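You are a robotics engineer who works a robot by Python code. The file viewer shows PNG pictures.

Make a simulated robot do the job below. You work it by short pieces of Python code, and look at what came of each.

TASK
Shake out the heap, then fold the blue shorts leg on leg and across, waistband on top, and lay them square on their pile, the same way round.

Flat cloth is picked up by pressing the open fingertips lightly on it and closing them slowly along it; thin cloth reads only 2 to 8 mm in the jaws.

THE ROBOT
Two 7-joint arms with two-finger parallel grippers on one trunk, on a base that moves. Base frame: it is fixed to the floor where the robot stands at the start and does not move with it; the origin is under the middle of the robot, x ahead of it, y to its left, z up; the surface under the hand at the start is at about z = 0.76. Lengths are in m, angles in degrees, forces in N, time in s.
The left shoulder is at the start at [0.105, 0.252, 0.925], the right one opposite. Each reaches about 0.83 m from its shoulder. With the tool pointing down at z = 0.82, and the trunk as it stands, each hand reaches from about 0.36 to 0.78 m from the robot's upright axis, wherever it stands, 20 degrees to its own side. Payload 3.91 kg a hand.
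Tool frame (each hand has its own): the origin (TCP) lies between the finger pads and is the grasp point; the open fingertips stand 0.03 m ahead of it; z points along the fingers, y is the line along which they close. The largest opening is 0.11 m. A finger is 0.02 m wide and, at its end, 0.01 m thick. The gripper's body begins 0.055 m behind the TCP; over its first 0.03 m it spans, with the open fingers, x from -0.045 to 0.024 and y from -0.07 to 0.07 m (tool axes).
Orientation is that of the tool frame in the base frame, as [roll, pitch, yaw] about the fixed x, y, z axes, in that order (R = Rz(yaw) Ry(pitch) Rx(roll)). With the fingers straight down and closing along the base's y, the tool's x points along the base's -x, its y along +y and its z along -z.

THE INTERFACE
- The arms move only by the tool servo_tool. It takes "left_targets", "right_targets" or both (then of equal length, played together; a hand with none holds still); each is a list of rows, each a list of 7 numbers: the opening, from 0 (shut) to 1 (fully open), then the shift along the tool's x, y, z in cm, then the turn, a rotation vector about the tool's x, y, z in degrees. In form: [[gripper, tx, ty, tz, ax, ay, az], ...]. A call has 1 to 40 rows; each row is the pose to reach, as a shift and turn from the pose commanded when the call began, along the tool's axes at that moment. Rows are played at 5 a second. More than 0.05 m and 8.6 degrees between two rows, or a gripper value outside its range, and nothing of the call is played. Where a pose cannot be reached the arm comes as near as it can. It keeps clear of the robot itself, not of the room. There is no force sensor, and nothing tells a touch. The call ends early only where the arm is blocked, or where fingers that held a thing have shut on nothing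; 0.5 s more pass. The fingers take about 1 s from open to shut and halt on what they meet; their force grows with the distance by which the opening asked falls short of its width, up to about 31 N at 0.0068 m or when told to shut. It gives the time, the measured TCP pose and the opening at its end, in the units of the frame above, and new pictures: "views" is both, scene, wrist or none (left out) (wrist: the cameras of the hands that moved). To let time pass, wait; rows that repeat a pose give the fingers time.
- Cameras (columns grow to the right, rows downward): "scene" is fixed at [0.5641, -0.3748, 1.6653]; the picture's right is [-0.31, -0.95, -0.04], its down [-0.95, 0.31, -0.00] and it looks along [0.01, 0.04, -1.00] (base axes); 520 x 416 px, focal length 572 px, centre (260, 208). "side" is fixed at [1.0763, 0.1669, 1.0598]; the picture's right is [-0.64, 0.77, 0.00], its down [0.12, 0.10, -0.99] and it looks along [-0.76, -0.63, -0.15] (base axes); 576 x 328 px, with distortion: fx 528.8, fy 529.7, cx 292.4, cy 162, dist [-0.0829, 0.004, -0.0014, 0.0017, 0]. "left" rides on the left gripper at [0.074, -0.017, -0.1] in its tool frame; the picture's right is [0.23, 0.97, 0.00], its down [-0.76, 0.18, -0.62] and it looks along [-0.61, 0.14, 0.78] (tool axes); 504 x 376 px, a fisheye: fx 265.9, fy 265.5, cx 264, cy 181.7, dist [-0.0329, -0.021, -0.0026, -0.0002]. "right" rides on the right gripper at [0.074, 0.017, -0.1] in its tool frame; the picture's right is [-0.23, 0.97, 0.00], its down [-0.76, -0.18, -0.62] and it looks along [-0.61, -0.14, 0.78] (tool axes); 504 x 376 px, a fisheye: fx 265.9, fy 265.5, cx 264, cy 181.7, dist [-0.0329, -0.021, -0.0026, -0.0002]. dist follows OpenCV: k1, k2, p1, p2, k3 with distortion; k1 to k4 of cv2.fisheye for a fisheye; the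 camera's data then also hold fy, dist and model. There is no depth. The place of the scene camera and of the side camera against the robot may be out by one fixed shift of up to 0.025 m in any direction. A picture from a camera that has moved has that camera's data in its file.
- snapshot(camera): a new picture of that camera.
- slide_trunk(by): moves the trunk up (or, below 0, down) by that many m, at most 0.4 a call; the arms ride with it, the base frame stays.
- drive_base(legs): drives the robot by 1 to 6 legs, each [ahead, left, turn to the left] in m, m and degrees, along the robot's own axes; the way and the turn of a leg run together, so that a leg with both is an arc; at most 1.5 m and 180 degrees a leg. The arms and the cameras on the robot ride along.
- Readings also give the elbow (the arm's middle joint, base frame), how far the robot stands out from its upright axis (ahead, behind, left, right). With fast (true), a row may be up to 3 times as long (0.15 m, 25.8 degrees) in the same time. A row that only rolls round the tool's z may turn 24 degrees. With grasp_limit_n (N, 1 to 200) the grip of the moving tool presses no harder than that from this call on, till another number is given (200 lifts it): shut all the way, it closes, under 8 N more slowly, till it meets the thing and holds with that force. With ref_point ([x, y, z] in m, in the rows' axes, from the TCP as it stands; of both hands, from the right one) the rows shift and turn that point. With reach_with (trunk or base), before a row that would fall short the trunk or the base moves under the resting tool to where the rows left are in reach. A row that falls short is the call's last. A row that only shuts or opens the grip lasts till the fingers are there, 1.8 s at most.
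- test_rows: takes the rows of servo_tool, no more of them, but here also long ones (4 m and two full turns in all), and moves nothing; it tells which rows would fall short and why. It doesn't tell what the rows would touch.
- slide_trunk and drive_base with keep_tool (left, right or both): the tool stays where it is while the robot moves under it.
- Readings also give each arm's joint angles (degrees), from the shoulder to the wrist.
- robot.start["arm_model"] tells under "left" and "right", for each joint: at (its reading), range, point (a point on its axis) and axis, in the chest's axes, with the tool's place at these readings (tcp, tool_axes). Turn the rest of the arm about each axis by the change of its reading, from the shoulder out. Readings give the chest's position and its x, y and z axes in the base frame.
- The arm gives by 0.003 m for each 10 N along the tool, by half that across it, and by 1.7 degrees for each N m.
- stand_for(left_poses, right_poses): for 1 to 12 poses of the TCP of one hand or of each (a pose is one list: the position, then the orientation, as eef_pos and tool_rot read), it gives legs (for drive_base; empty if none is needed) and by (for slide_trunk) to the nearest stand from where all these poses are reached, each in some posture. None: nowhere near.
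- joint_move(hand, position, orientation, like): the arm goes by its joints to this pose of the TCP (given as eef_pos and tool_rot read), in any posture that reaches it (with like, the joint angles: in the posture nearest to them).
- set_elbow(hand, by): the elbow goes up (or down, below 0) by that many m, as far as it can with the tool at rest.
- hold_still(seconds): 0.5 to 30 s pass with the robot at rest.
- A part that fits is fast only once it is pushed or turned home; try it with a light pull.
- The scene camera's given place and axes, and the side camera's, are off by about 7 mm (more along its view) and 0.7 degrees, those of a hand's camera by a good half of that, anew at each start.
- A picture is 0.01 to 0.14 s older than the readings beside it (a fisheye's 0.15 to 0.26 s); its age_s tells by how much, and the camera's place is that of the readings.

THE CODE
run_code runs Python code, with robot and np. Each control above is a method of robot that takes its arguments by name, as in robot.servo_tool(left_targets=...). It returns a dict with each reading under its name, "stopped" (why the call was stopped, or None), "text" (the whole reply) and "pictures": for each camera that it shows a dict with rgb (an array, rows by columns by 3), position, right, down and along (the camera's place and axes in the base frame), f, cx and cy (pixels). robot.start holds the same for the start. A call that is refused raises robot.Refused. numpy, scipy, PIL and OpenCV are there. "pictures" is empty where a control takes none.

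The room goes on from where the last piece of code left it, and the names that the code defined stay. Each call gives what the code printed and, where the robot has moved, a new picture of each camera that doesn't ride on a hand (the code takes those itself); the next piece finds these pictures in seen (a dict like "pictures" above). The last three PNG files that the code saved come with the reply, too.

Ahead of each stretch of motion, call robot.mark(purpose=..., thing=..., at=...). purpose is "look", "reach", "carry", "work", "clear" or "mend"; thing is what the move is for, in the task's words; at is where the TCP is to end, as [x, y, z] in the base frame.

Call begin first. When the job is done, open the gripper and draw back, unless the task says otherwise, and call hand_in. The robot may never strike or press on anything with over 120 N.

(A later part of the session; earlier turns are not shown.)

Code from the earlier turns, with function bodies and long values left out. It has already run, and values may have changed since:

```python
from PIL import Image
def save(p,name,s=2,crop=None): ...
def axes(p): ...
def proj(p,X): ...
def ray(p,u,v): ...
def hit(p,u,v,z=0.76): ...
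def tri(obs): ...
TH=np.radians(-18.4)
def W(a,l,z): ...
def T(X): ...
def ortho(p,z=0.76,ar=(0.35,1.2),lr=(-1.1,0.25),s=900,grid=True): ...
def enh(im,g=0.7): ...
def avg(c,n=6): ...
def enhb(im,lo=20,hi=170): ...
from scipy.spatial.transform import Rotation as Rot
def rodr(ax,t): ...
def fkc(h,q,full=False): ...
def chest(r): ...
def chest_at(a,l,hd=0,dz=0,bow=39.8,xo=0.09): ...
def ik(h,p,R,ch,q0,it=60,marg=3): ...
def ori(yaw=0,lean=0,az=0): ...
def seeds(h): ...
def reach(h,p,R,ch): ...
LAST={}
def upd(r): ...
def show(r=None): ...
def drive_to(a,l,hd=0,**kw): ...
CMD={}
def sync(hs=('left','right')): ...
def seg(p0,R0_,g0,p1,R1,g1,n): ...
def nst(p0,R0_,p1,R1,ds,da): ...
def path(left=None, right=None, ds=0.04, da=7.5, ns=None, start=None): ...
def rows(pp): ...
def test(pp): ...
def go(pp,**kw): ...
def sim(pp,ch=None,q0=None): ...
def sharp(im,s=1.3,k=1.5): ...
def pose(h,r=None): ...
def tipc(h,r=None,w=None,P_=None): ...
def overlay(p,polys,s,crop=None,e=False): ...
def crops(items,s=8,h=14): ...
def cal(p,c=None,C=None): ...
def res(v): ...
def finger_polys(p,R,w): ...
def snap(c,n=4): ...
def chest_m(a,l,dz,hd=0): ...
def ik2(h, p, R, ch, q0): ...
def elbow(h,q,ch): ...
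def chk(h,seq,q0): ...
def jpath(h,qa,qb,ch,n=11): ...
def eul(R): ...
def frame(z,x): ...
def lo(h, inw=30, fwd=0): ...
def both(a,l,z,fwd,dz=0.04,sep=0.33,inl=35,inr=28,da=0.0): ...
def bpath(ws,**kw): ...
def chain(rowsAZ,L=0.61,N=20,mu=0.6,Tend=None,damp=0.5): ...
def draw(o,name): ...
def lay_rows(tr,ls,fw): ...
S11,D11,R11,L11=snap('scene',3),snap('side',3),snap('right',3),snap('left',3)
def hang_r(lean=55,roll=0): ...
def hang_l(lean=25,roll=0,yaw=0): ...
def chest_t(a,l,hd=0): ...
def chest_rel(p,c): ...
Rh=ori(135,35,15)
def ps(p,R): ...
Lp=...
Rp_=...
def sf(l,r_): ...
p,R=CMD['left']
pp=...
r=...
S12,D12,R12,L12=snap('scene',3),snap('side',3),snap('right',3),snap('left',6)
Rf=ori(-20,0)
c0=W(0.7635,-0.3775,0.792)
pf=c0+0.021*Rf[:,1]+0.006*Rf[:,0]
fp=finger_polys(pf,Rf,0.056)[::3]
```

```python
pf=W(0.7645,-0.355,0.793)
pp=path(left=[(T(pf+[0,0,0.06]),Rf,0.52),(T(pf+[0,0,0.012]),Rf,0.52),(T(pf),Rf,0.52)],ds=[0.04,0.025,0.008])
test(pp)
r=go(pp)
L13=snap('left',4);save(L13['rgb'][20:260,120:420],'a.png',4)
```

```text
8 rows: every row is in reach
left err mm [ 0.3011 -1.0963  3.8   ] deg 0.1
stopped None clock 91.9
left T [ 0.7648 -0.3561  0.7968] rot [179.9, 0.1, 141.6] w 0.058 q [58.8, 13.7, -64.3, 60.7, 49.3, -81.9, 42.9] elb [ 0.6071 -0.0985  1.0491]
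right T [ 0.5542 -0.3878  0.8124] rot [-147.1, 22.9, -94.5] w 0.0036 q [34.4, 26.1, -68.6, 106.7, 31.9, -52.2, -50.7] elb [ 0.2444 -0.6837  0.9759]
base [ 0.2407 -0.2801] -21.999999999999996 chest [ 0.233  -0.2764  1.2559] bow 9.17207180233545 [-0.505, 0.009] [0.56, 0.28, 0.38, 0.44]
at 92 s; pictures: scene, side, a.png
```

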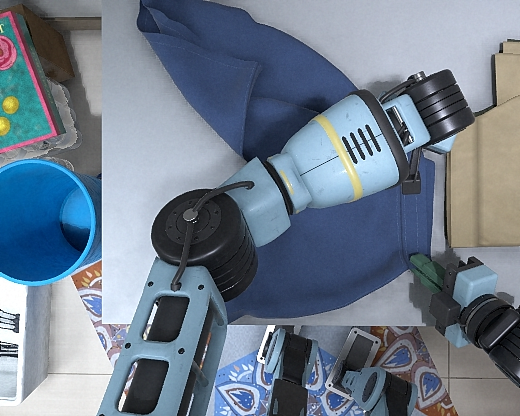

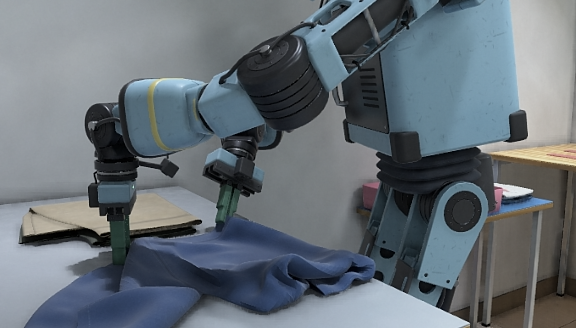

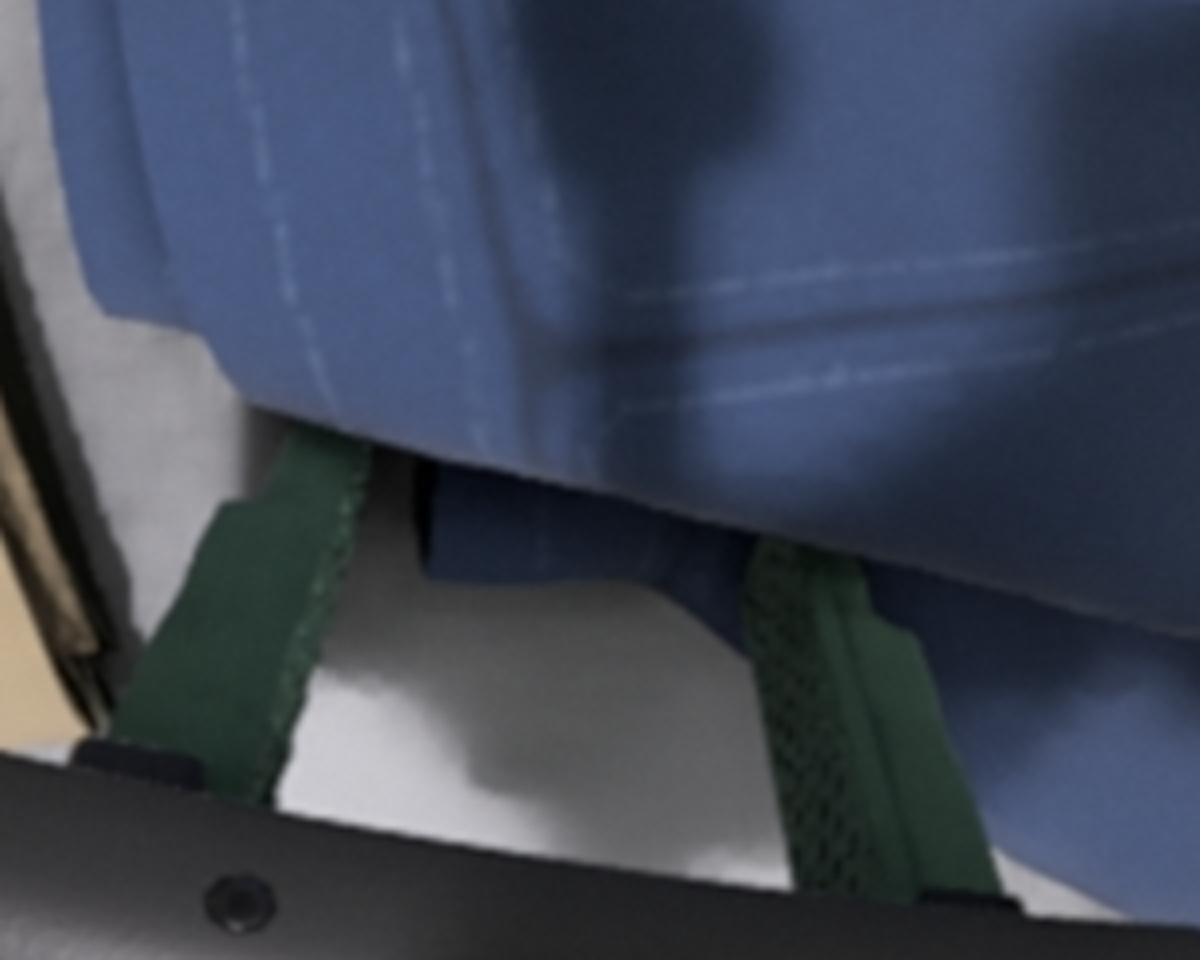

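```python
pp=path(left=[(None,None,0.0),(None,None,0.0)],ns=[8,1])
r=go(pp)
L14=snap('left',4);save(L14['rgb'][20:260,120:420],'a.png',4)
```

```text
left err mm [ 1.0918 -0.9387  4.    ] deg 0.3
stopped None clock 100.0
left T [ 0.7656 -0.3559  0.797 ] rot [179.9, 0.1, 141.3] w 0.0088 q [58.9, 13.7, -64.2, 60.6, 49.4, -82.1, 42.5] elb [ 0.6072 -0.0994  1.0491]
right T [ 0.5546 -0.3879  0.8126] rot [-147.1, 22.9, -94.5] w 0.0036 q [34.5, 26.1, -68.6, 106.8, 31.9, -52.3, -50.6] elb [ 0.2444 -0.6837  0.9759]
base [ 0.2408 -0.2801] -21.999999999999996 chest [ 0.2334 -0.2762  1.256 ] bow 9.253334119766183 [-0.505, 0.009] [0.56, 0.28, 0.38, 0.44]
at 100 s; pictures: scene, side, a.png
```

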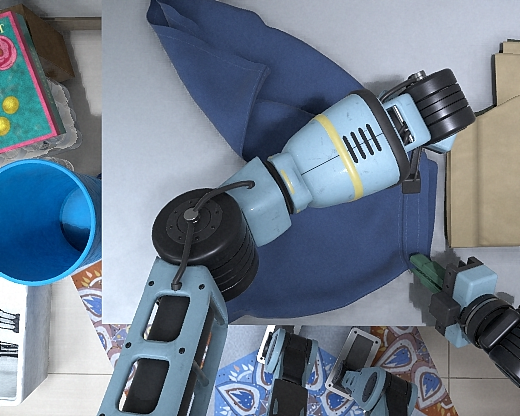

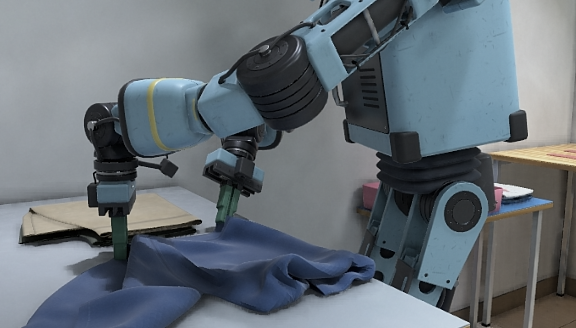

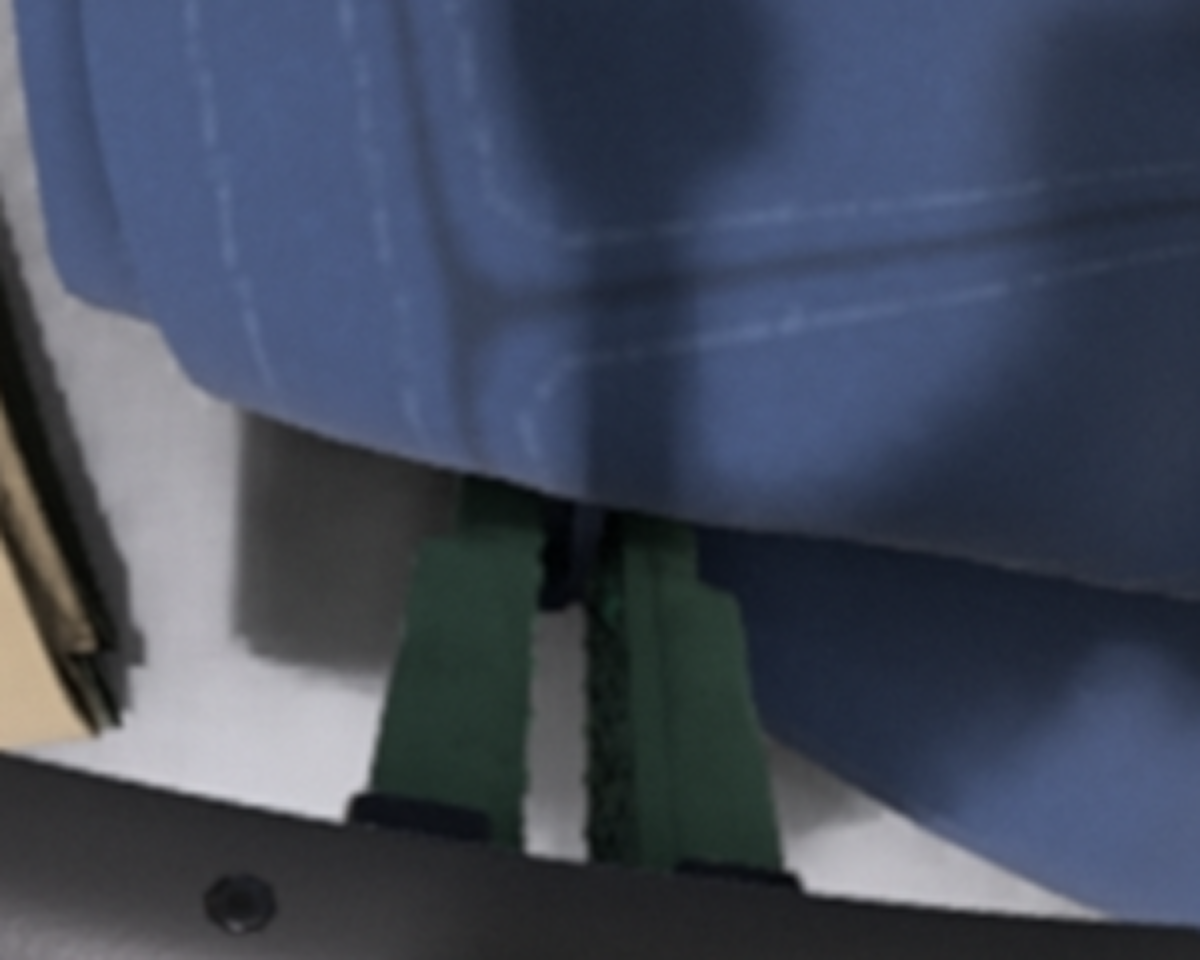

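```python
def tp(t,R,g=0): return (T(W(*t)-0.03*R[:,2]),R,g)
def tip(h): p,R=CMD[h];return T(p+0.03*R[:,2])
print(tip('left'),tip('right'))
RhR=ori(130,35,25);RhL=ori(0,30,-15)
pp=path(left=[tp((0.80,-0.355,0.80),ori(-15,5,0)),tp((0.88,-0.35,0.88),ori(-5,20,-15)),tp((0.90,-0.27,1.29),RhL)],
        right=[tp((0.567,-0.37,0.81),CMD['right'][1]),tp((0.57,-0.35,0.88),ori(110,35,45)),tp((0.585,-0.27,1.29),RhR)],ds=[0.02,0.03,0.04])
sim(pp);test(pp)
for l_,a_,Rr in((-0.13,0.585,ori(130,40,45)),(-0.13,0.585,ori(120,50,60)),(-0.16,0.585,ori(130,40,45)),(-0.13,0.61,ori(130,35,45))):
    p2=path(left=[tp((a_+0.315,l_,1.29),ori(0,35,5))],right=[tp((a_,l_,1.29),Rr)],start={h:pp[h][-1] for h in pp})
    test({h:pp[h]+p2[h] for h in pp})
```

```text
[ 0.7645 -0.355   0.763 ] [ 0.5683 -0.374   0.7889]
left max err 0.0002 at 2 q end [ 100.   27.  -46.   77.   53. -112.   54.]
right max err 0.0002 at 16 q end [  99.  -11.  -49.  107.   67. -114.  -49.]
18 rows: every row is in reach
22 rows: every row is in reach
23 rows: every row is in reach
21 rows: every row is in reach
22 rows: right hand would fall short: row 22 (row 22: the arm would meet the robot's body; short by 0.01 m and 1.0 degrees; no clear posture reaches the last pose from here; it does with the base 0.0 m ahead and 0.1 to the left; it does with the tool turned by [6.0, -14.0, -1.0] degrees about the base axes; with reach_with the robot looks for a place from which the rows are in reach)
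at 100 s; pictures: scene, side
```

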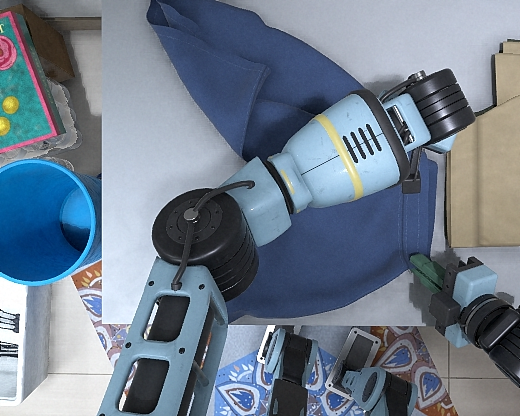

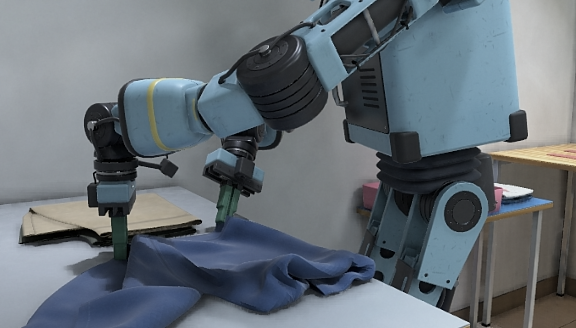

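```python
RhR=ori(125,42,45)
pp=path(left=[tp((0.80,-0.355,0.80),ori(-15,5,0)),tp((0.88,-0.35,0.88),ori(-5,20,-15)),tp((0.90,-0.26,1.29),RhL)],
        right=[tp((0.567,-0.37,0.81),CMD['right'][1]),tp((0.57,-0.35,0.88),ori(110,35,45)),tp((0.585,-0.26,1.29),RhR)],ds=[0.02,0.03,0.035])
test(pp)
robot.mark(purpose='work',thing='lift the blue shorts by the waistband to shake them out',at=[float(v) for v in pp['left'][-1][0]])
r=go(pp)
S15,D15,R15,L15=snap('scene',1),snap('side',1),snap('right',1),snap('left',1)
save(R15,'a.png',2);save(L15,'b.png',2)
```

```text
19 rows: every row is in reach
left err mm [-0.9252 -0.0604 -1.1808] deg 0.1
right err mm [-0.3716 -0.3863 -0.3943] deg 0.3
stopped None clock 104.3
left T [ 0.8846 -0.2562  1.3148] rot [-171.5, 28.9, 163.7] w 0.0043 q [105.3, 33.0, -57.4, 79.0, 63.5, -105.7, 57.6] elb [ 0.6757 -0.0103  1.299 ]
right T [ 0.5704 -0.2746  1.3119] rot [-138.3, 6.9, -70.9] w 0.0036 q [96.7, -3.3, -49.7, 111.7, 72.2, -97.8, -41.1] elb [ 0.4809 -0.603   1.2562]
base [ 0.2407 -0.2801] -21.999999999999996 chest [ 0.234  -0.2766  1.2558] bow 9.32300247658277 [-0.505, 0.009] [0.61, 0.28, 0.49, 0.32]
at 105 s; pictures: scene, side, a.png, b.png
```

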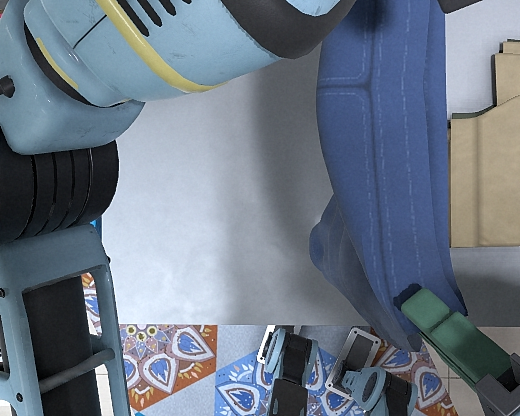

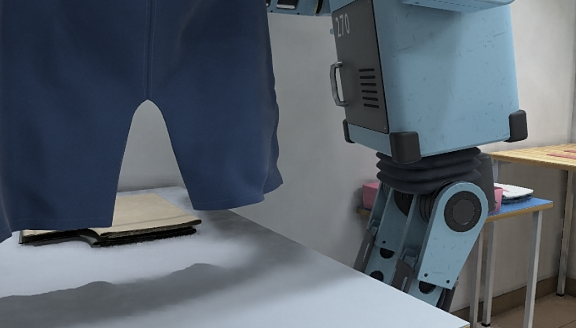

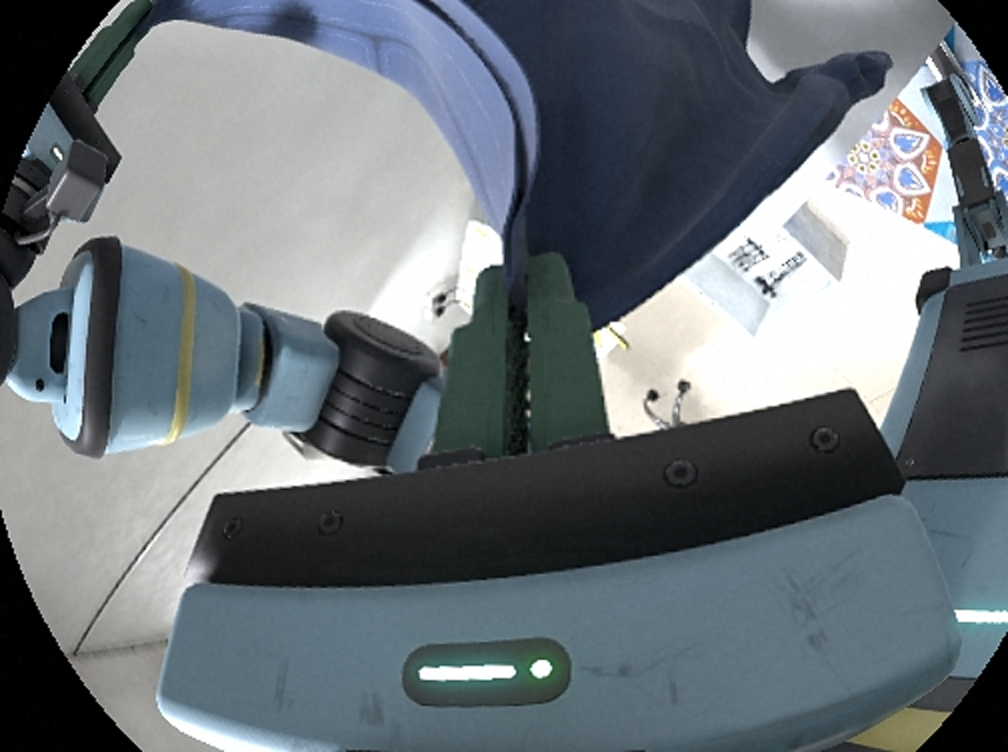

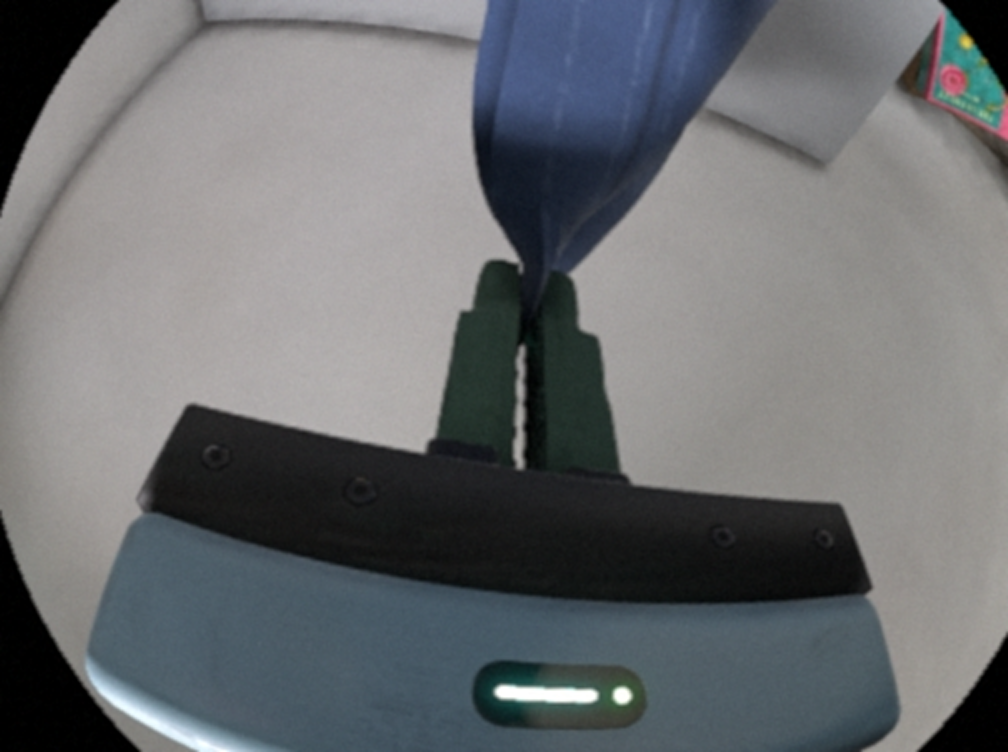

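```python
D15,R15=snap('side',4),snap('right',4)
save(enhb(D15['rgb'][0:260,0:320],5,110),'a.png',4)
save(enhb(R15['rgb'][0:170,280:470],5,110),'b.png',6)
for nm,uv in(('crotch',(149,99)),('in far',(112,227)),('in near',(193,210)),('out near',(284,183))):
    d=ray(D15,*uv);t=(-0.26-T(D15['position'])[1])/T(d)[1];print(nm,T(D15['position']+t*d))
```

```text
crotch [ 0.7321 -0.26    1.0259]
in far [ 0.7961 -0.26    0.8446]
in near [ 0.6709 -0.26    0.8527]
out near [ 0.5054 -0.26    0.8769]
at 109 s; pictures: a.png, b.png
```

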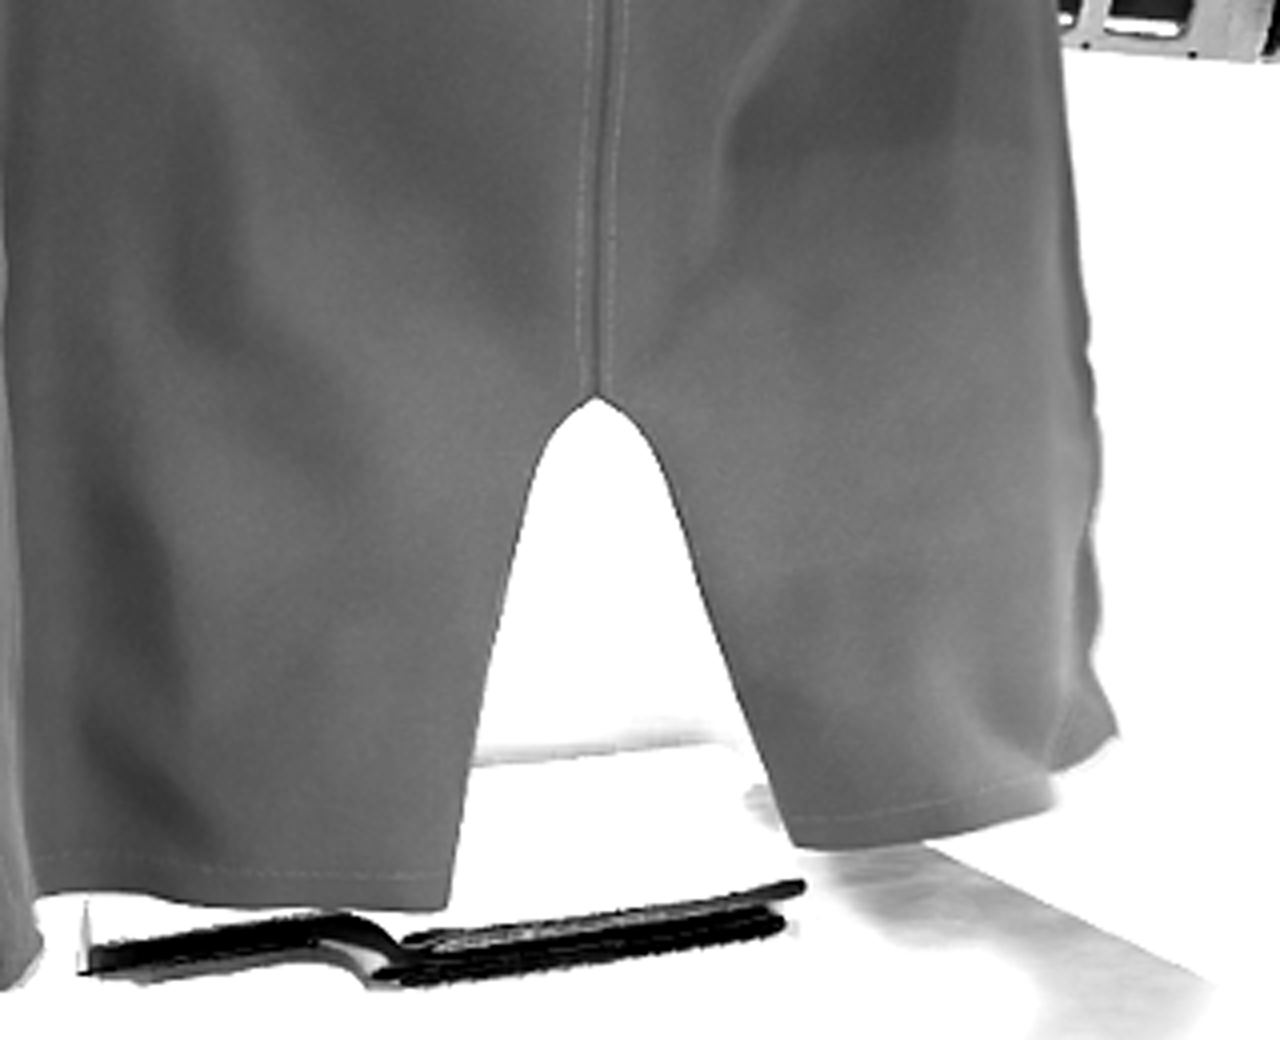

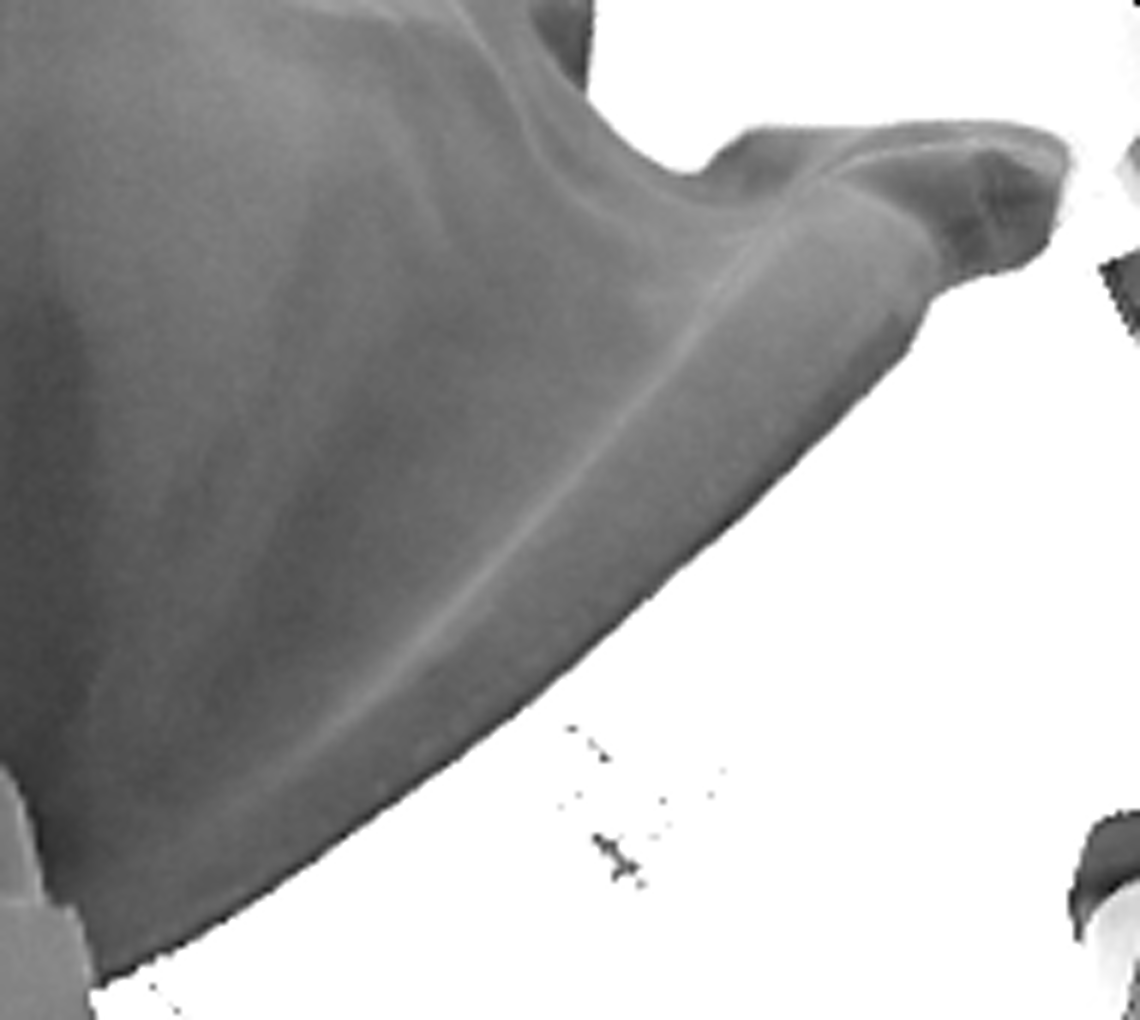

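```python
tr=[(-0.26,1.29),(-0.29,1.285),(-0.315,1.28),(-0.28,1.275),(-0.19,1.275),(-0.12,1.27),(-0.11,1.235),(-0.12,1.15),(-0.15,1.06),(-0.19,0.985),(-0.235,0.925),(-0.275,0.875),(-0.31,0.838),(-0.34,0.81),(-0.36,0.795),(-0.372,0.785)]
for dm,mu in((0.3,0.5),(0.6,0.8),(1.2,0.9)):
    o=chain([(l+0.9,z) for l,z in tr],L=0.445,N=14,damp=dm,mu=mu);print(np.round([x[-1]-[0.9,0] for x in o[6:22]],2).T,o[-1][-1]-[0.9,0])
    if dm==0.6: draw(o,'a.png')
def mixR(Ra,Rb,t): return Ra@Rot.from_rotvec(t*Rot.from_matrix(Ra.T@Rb).as_rotvec()).as_matrix()
def lay2(tr):
    L_,R__=[],[]
    for i,(l,z) in enumerate(tr):
        if i==0: continue
        s=np.clip((1.25-z)/0.465,0,1);da=0.014*min(1,i/6)
        u=np.clip((l+0.26)/0.15,0,1)
        Rr=mixR(mixR(RhR,ori(120,50,60),u),lo('right',27,25),s)
        Rl=mixR(mixR(RhL,ori(0,35,5),u),ori(0,40,-20),s)
        L_.append(tp((0.90+da,l,z-0.004*s),Rl));R__.append(tp((0.585+da,l,z),Rr))
    return path(left=L_,right=R__,ns=[1]*len(L_))
pp=lay2(tr);sim(pp);test(pp)
```

```text
[[-0.31 -0.37 -0.38 -0.36 -0.28 -0.17 -0.05  0.07  0.12  0.11  0.07  0.03  0.01  0.    0.    0.  ]
 [ 0.83  0.84  0.85  0.86  0.85  0.82  0.82  0.83  0.82  0.78  0.77  0.76  0.76  0.76  0.76  0.76]] [0.0032 0.765 ]
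[[-0.31 -0.36 -0.37 -0.35 -0.29 -0.18 -0.06  0.05  0.1   0.09  0.07  0.04  0.03  0.03  0.03  0.03]
 [ 0.83  0.84  0.85  0.86  0.85  0.83  0.81  0.82  0.81  0.77  0.77  0.76  0.76  0.76  0.76  0.76]] [0.0289 0.765 ]
[[-0.3  -0.35 -0.37 -0.35 -0.29 -0.2  -0.1   0.01  0.06  0.06  0.04  0.04  0.04  0.04  0.04  0.04]
 [ 0.83  0.84  0.85  0.86  0.85  0.83  0.81  0.8   0.79  0.77  0.77  0.76  0.76  0.76  0.76  0.76]] [0.0343 0.765 ]
left max err 0.0002 at 6 q end [ 61.  16. -73.  55.  22. -46.  79.]
right max err 0.0002 at 7 q end [ 55.  24. -87.  99.  43. -45. -40.]
15 rows: every row is in reach
at 113 s; pictures: scene, side, a.png
```

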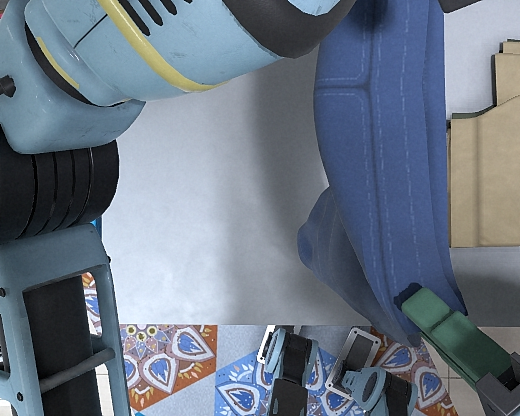

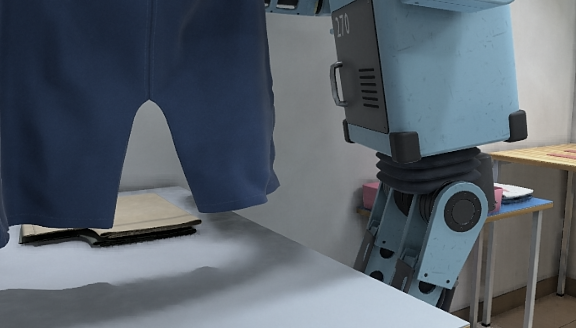

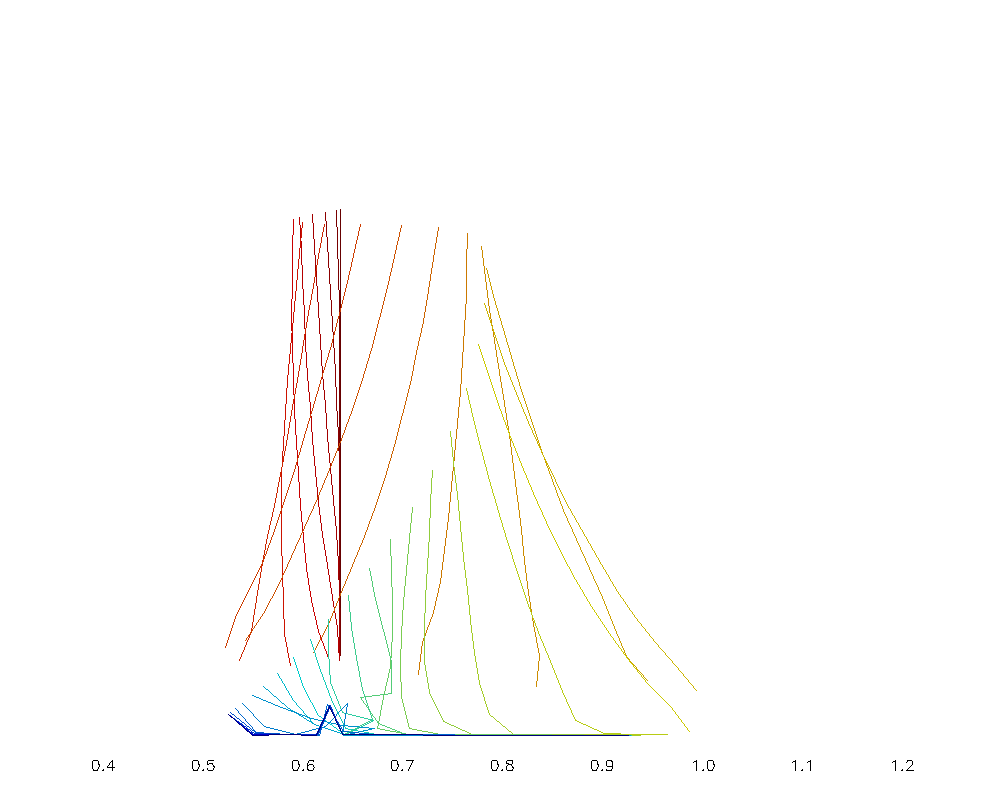

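```python
cands={
'A':[(-0.26,1.29),(-0.30,1.28),(-0.33,1.27),(-0.29,1.26),(-0.19,1.26),(-0.11,1.25),(-0.10,1.18),(-0.11,1.07),(-0.15,0.98),(-0.20,0.92),(-0.25,0.875),(-0.29,0.84),(-0.325,0.815),(-0.355,0.795),(-0.372,0.785)],
'B':[(-0.26,1.29),(-0.30,1.28),(-0.33,1.27),(-0.29,1.26),(-0.19,1.26),(-0.11,1.25),(-0.10,1.20),(-0.12,1.08),(-0.17,0.97),(-0.225,0.905),(-0.27,0.865),(-0.305,0.835),(-0.335,0.812),(-0.357,0.795),(-0.372,0.785)],
'C':[(-0.26,1.29),(-0.31,1.28),(-0.34,1.27),(-0.31,1.26),(-0.20,1.26),(-0.10,1.255),(-0.09,1.20),(-0.11,1.08),(-0.16,0.97),(-0.215,0.905),(-0.26,0.865),(-0.30,0.835),(-0.33,0.812),(-0.355,0.795),(-0.372,0.785)]}
for k,tr in cands.items():
  for dm,mu in((0.4,0.5),(1.0,0.8)):
    o=chain([(l+0.9,z) for l,z in tr],L=0.445,N=14,damp=dm,mu=mu);print(k,np.round([x[-1]-[0.9,0] for x in o[9:22]],2).T,o[-1][-1]-[0.9,0])
    if dm==0.4: draw(o,k+'.png')
  test(lay2(tr))
```

```text
A [[-0.38 -0.3  -0.17 -0.04  0.09  0.15  0.15  0.13  0.11  0.1   0.1   0.1   0.1 ]
 [ 0.85  0.83  0.8   0.78  0.78  0.77  0.77  0.76  0.76  0.76  0.76  0.76  0.76]] [0.0679 0.765 ]
A [[-0.37 -0.3  -0.19 -0.08  0.    0.06  0.05  0.05  0.05  0.05  0.05  0.05  0.05]
 [ 0.85  0.84  0.81  0.78  0.79  0.79  0.78  0.77  0.76  0.76  0.76  0.76  0.76]] [0.0046 0.765 ]
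14 rows: every row is in reach
B [[-0.38 -0.3  -0.17 -0.03  0.09  0.15  0.15  0.13  0.1   0.09  0.09  0.09  0.09]
 [ 0.85  0.83  0.81  0.79  0.8   0.79  0.77  0.77  0.76  0.76  0.76  0.76  0.76]] [0.068 0.765]
B [[-0.37 -0.3  -0.19 -0.07  0.04  0.11  0.11  0.11  0.1   0.1   0.1   0.1   0.1 ]
 [ 0.85  0.84  0.81  0.78  0.78  0.77  0.77  0.77  0.76  0.76  0.76  0.76  0.76]] [0.0682 0.765 ]
14 rows: every row is in reach
C [[-0.39 -0.32 -0.21 -0.05  0.12  0.19  0.19  0.15  0.12  0.1   0.1   0.1   0.1 ]
 [ 0.85  0.84  0.82  0.79  0.81  0.82  0.78  0.77  0.76  0.76  0.76  0.76  0.76]] [0.068 0.765]
C [[-0.39 -0.32 -0.23 -0.09  0.06  0.14  0.16  0.14  0.13  0.13  0.13  0.13  0.13]
 [ 0.85  0.85  0.82  0.79  0.78  0.78  0.77  0.77  0.76  0.76  0.76  0.76  0.76]] [0.0682 0.765 ]
14 rows: every row is in reach
at 117 s; pictures: scene, side, A.png, B.png, C.png
```

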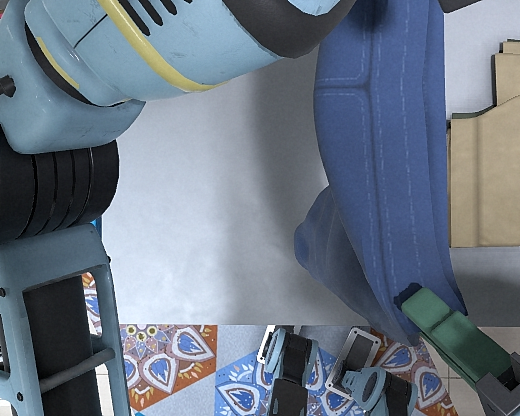

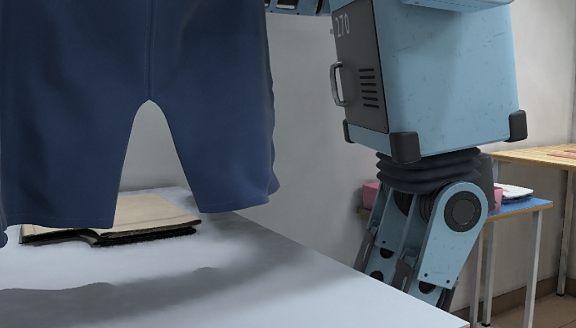

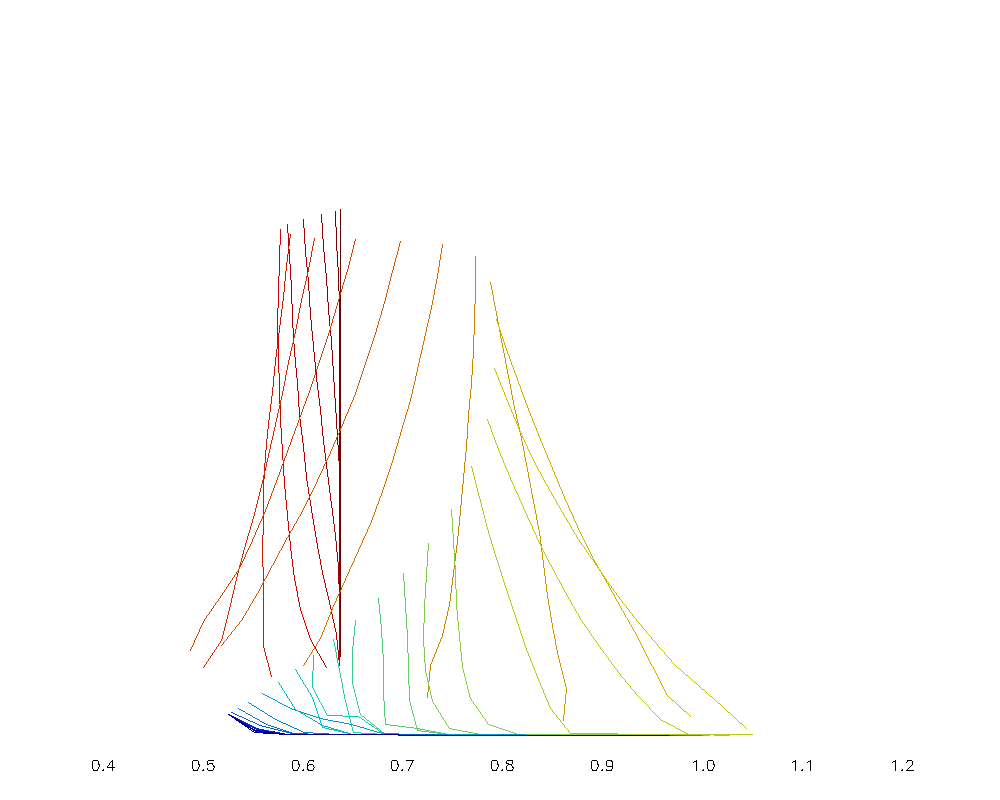

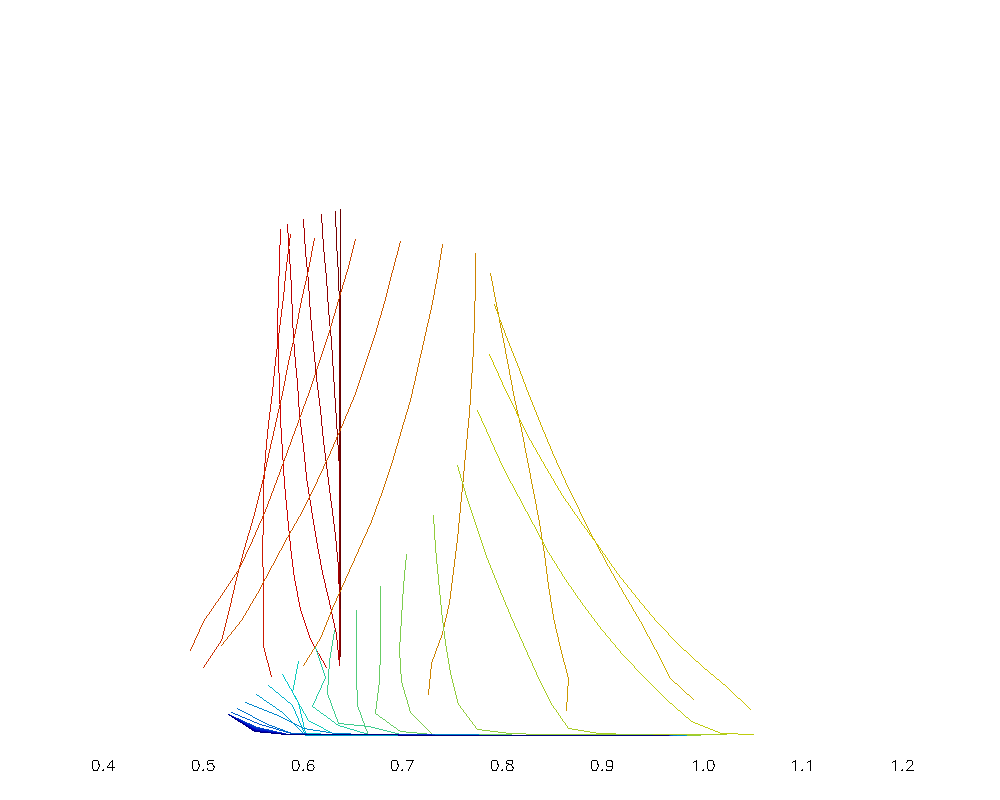

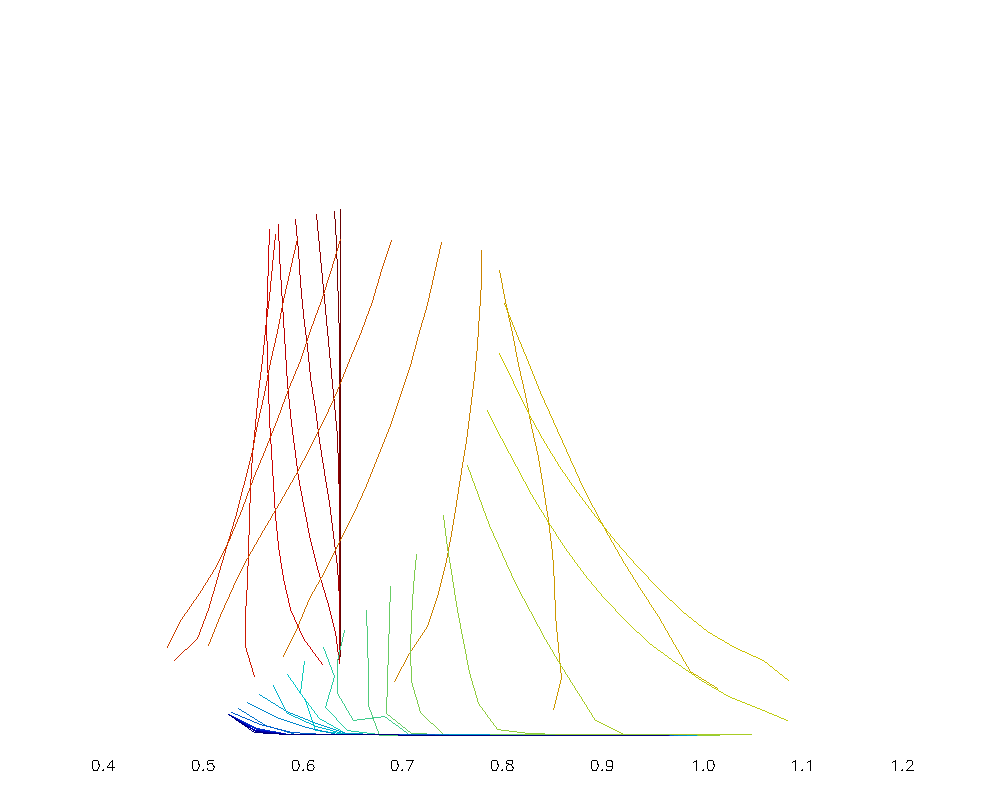

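```python
tr=[(l,z+(0.008 if 0<i<8 else 0)) for i,(l,z) in enumerate(cands['C'])]
pp=lay2(tr)
robot.mark(purpose='work',thing='swing the blue shorts out by the waistband and lay them flat',at=[float(v) for v in pp['right'][-1][0]])
r=go(pp,fast=True)
S16,D16,R16,L16=snap('scene',3),snap('side',3),snap('right',3),snap('left',3)
Image.fromarray(ortho(S16,z=0.768,ar=(0.40,1.0),lr=(-0.55,0.15),s=1700)).save('a.png');save(R16,'b.png',2);save(L16,'c.png',2)
```

```text
left err mm [-0.6082  0.1213  0.2187] deg 0.2
right err mm [-0.1339  0.6018  0.4742] deg 0.2
stopped None clock 120.7
left T [ 0.8953 -0.3653  0.8042] rot [-164.0, 37.1, 167.2] w 0.0043 q [60.8, 16.3, -73.3, 54.7, 21.8, -45.9, 79.0] elb [ 0.614  -0.0877  1.056 ]
right T [ 0.5876 -0.385   0.8097] rot [-152.4, 24.1, -96.4] w 0.0036 q [63.3, 24.0, -98.5, 98.7, 42.9, -39.2, -29.8] elb [ 0.3519 -0.7123  1.064 ]
base [ 0.2408 -0.2801] -21.999999999999996 chest [ 0.2337 -0.2758  1.2563] bow 9.183679561623768 [-0.505, 0.009] [0.66, 0.28, 0.4, 0.43]
at 121 s; pictures: scene, side, a.png, b.png, c.png
```

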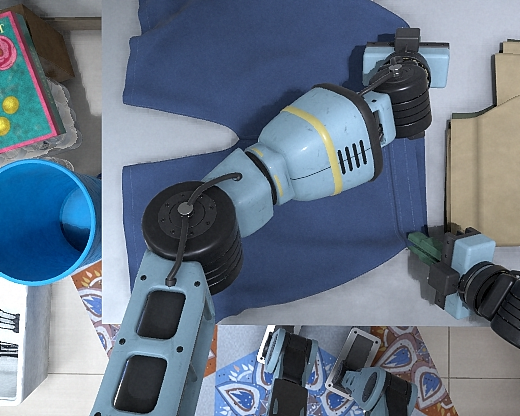

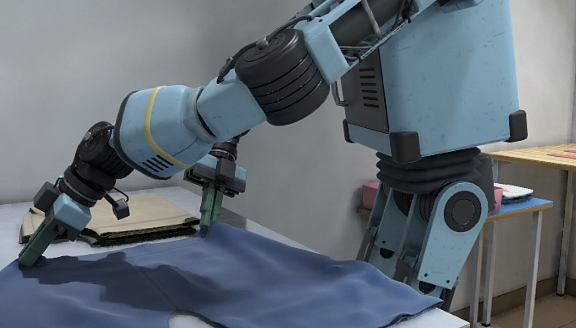

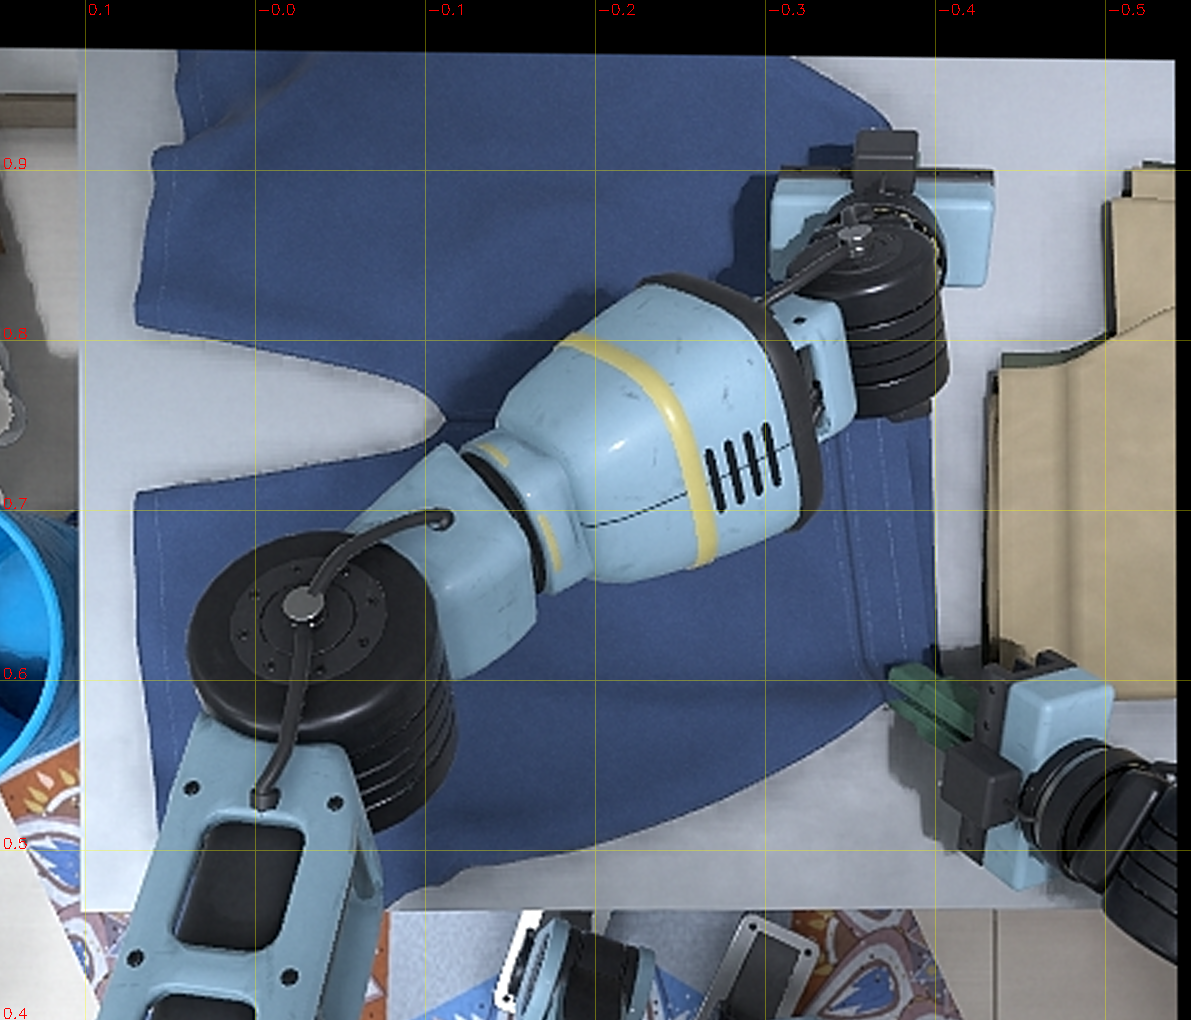

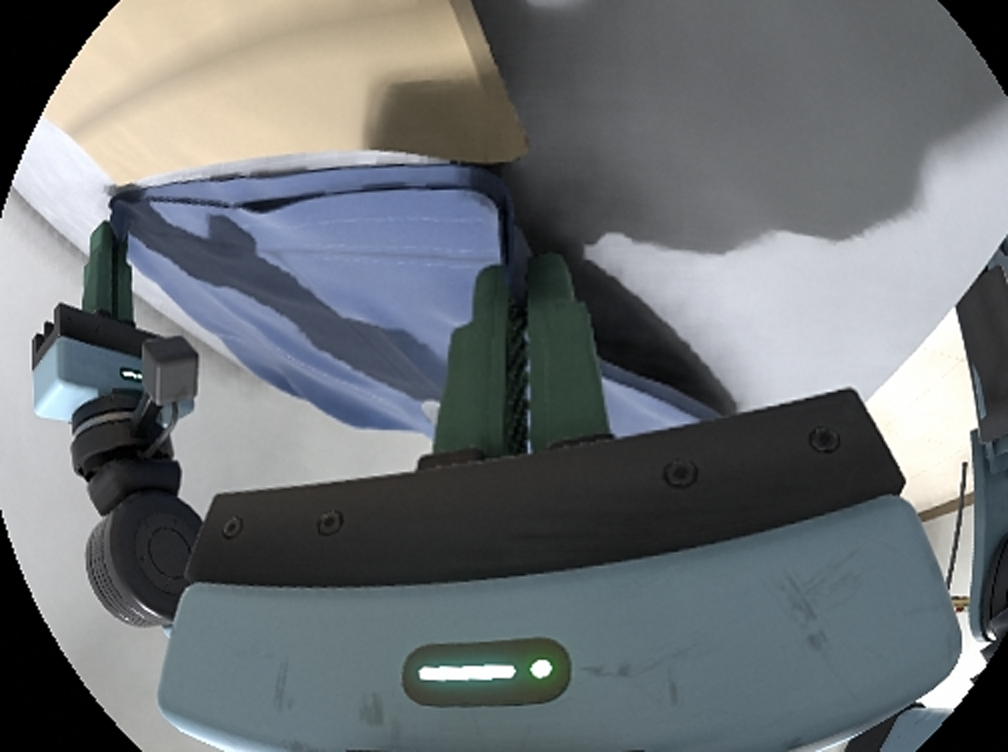

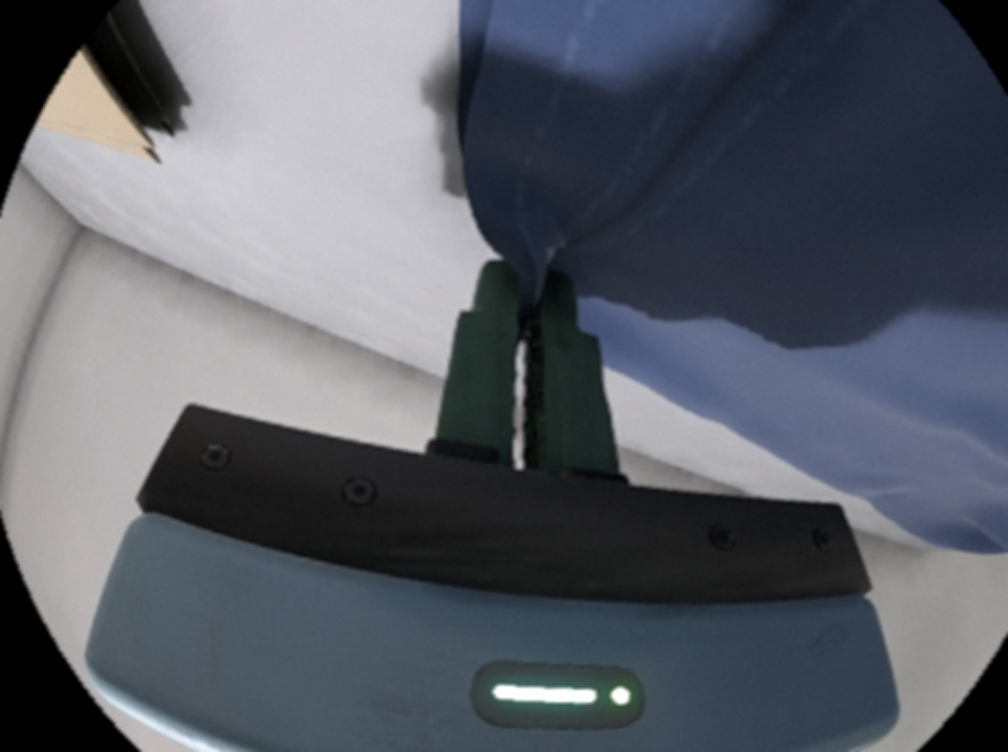

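```python
p,R=CMD['left']
p1=p+W(0.008,-0.004,-0.008)
pp=path(left=[(T(p1),None,0.0),(T(p1),None,0.35),(T(p1-0.045*R[:,2]+[0,0,0.015]),None,0.45),((0.80,-0.10,0.99),ori(-10,20,0),0.55)],ns=[1,3,2,None])
test(pp)
robot.mark(purpose='clear',thing='far waistband corner of the blue shorts',at=[float(v) for v in pp['left'][-1][0]])
r=go(pp)
S17,D17,L17=snap('scene',3),snap('side',3),snap('left',8)
Image.fromarray(ortho(L17,z=0.768,ar=(0.60,1.2),lr=(-0.55,0.15),s=1700)).save('a.png');save(L17,'b.png',2.5)
```

```text
14 rows: every row is in reach
left err mm [ 0.0265 -0.8271 -0.1   ] deg 0.2
stopped None clock 125.4
left T [ 0.8    -0.1008  0.9899] rot [176.5, 19.8, 151.1] w 0.061 q [67.1, 66.6, -66.3, 113.8, 57.8, -81.5, 58.4] elb [0.5864 0.1699 1.1791]
right T [ 0.5877 -0.386   0.8094] rot [-152.4, 24.1, -96.4] w 0.0036 q [63.3, 24.0, -98.5, 98.7, 42.9, -39.2, -29.8] elb [ 0.3523 -0.7133  1.0639]
base [ 0.2409 -0.2802] -21.999999999999996 chest [ 0.2341 -0.277   1.2558] bow 9.24752904775494 [-0.505, 0.009] [0.47, 0.28, 0.62, 0.43]
at 125 s; pictures: scene, side, a.png, b.png
```

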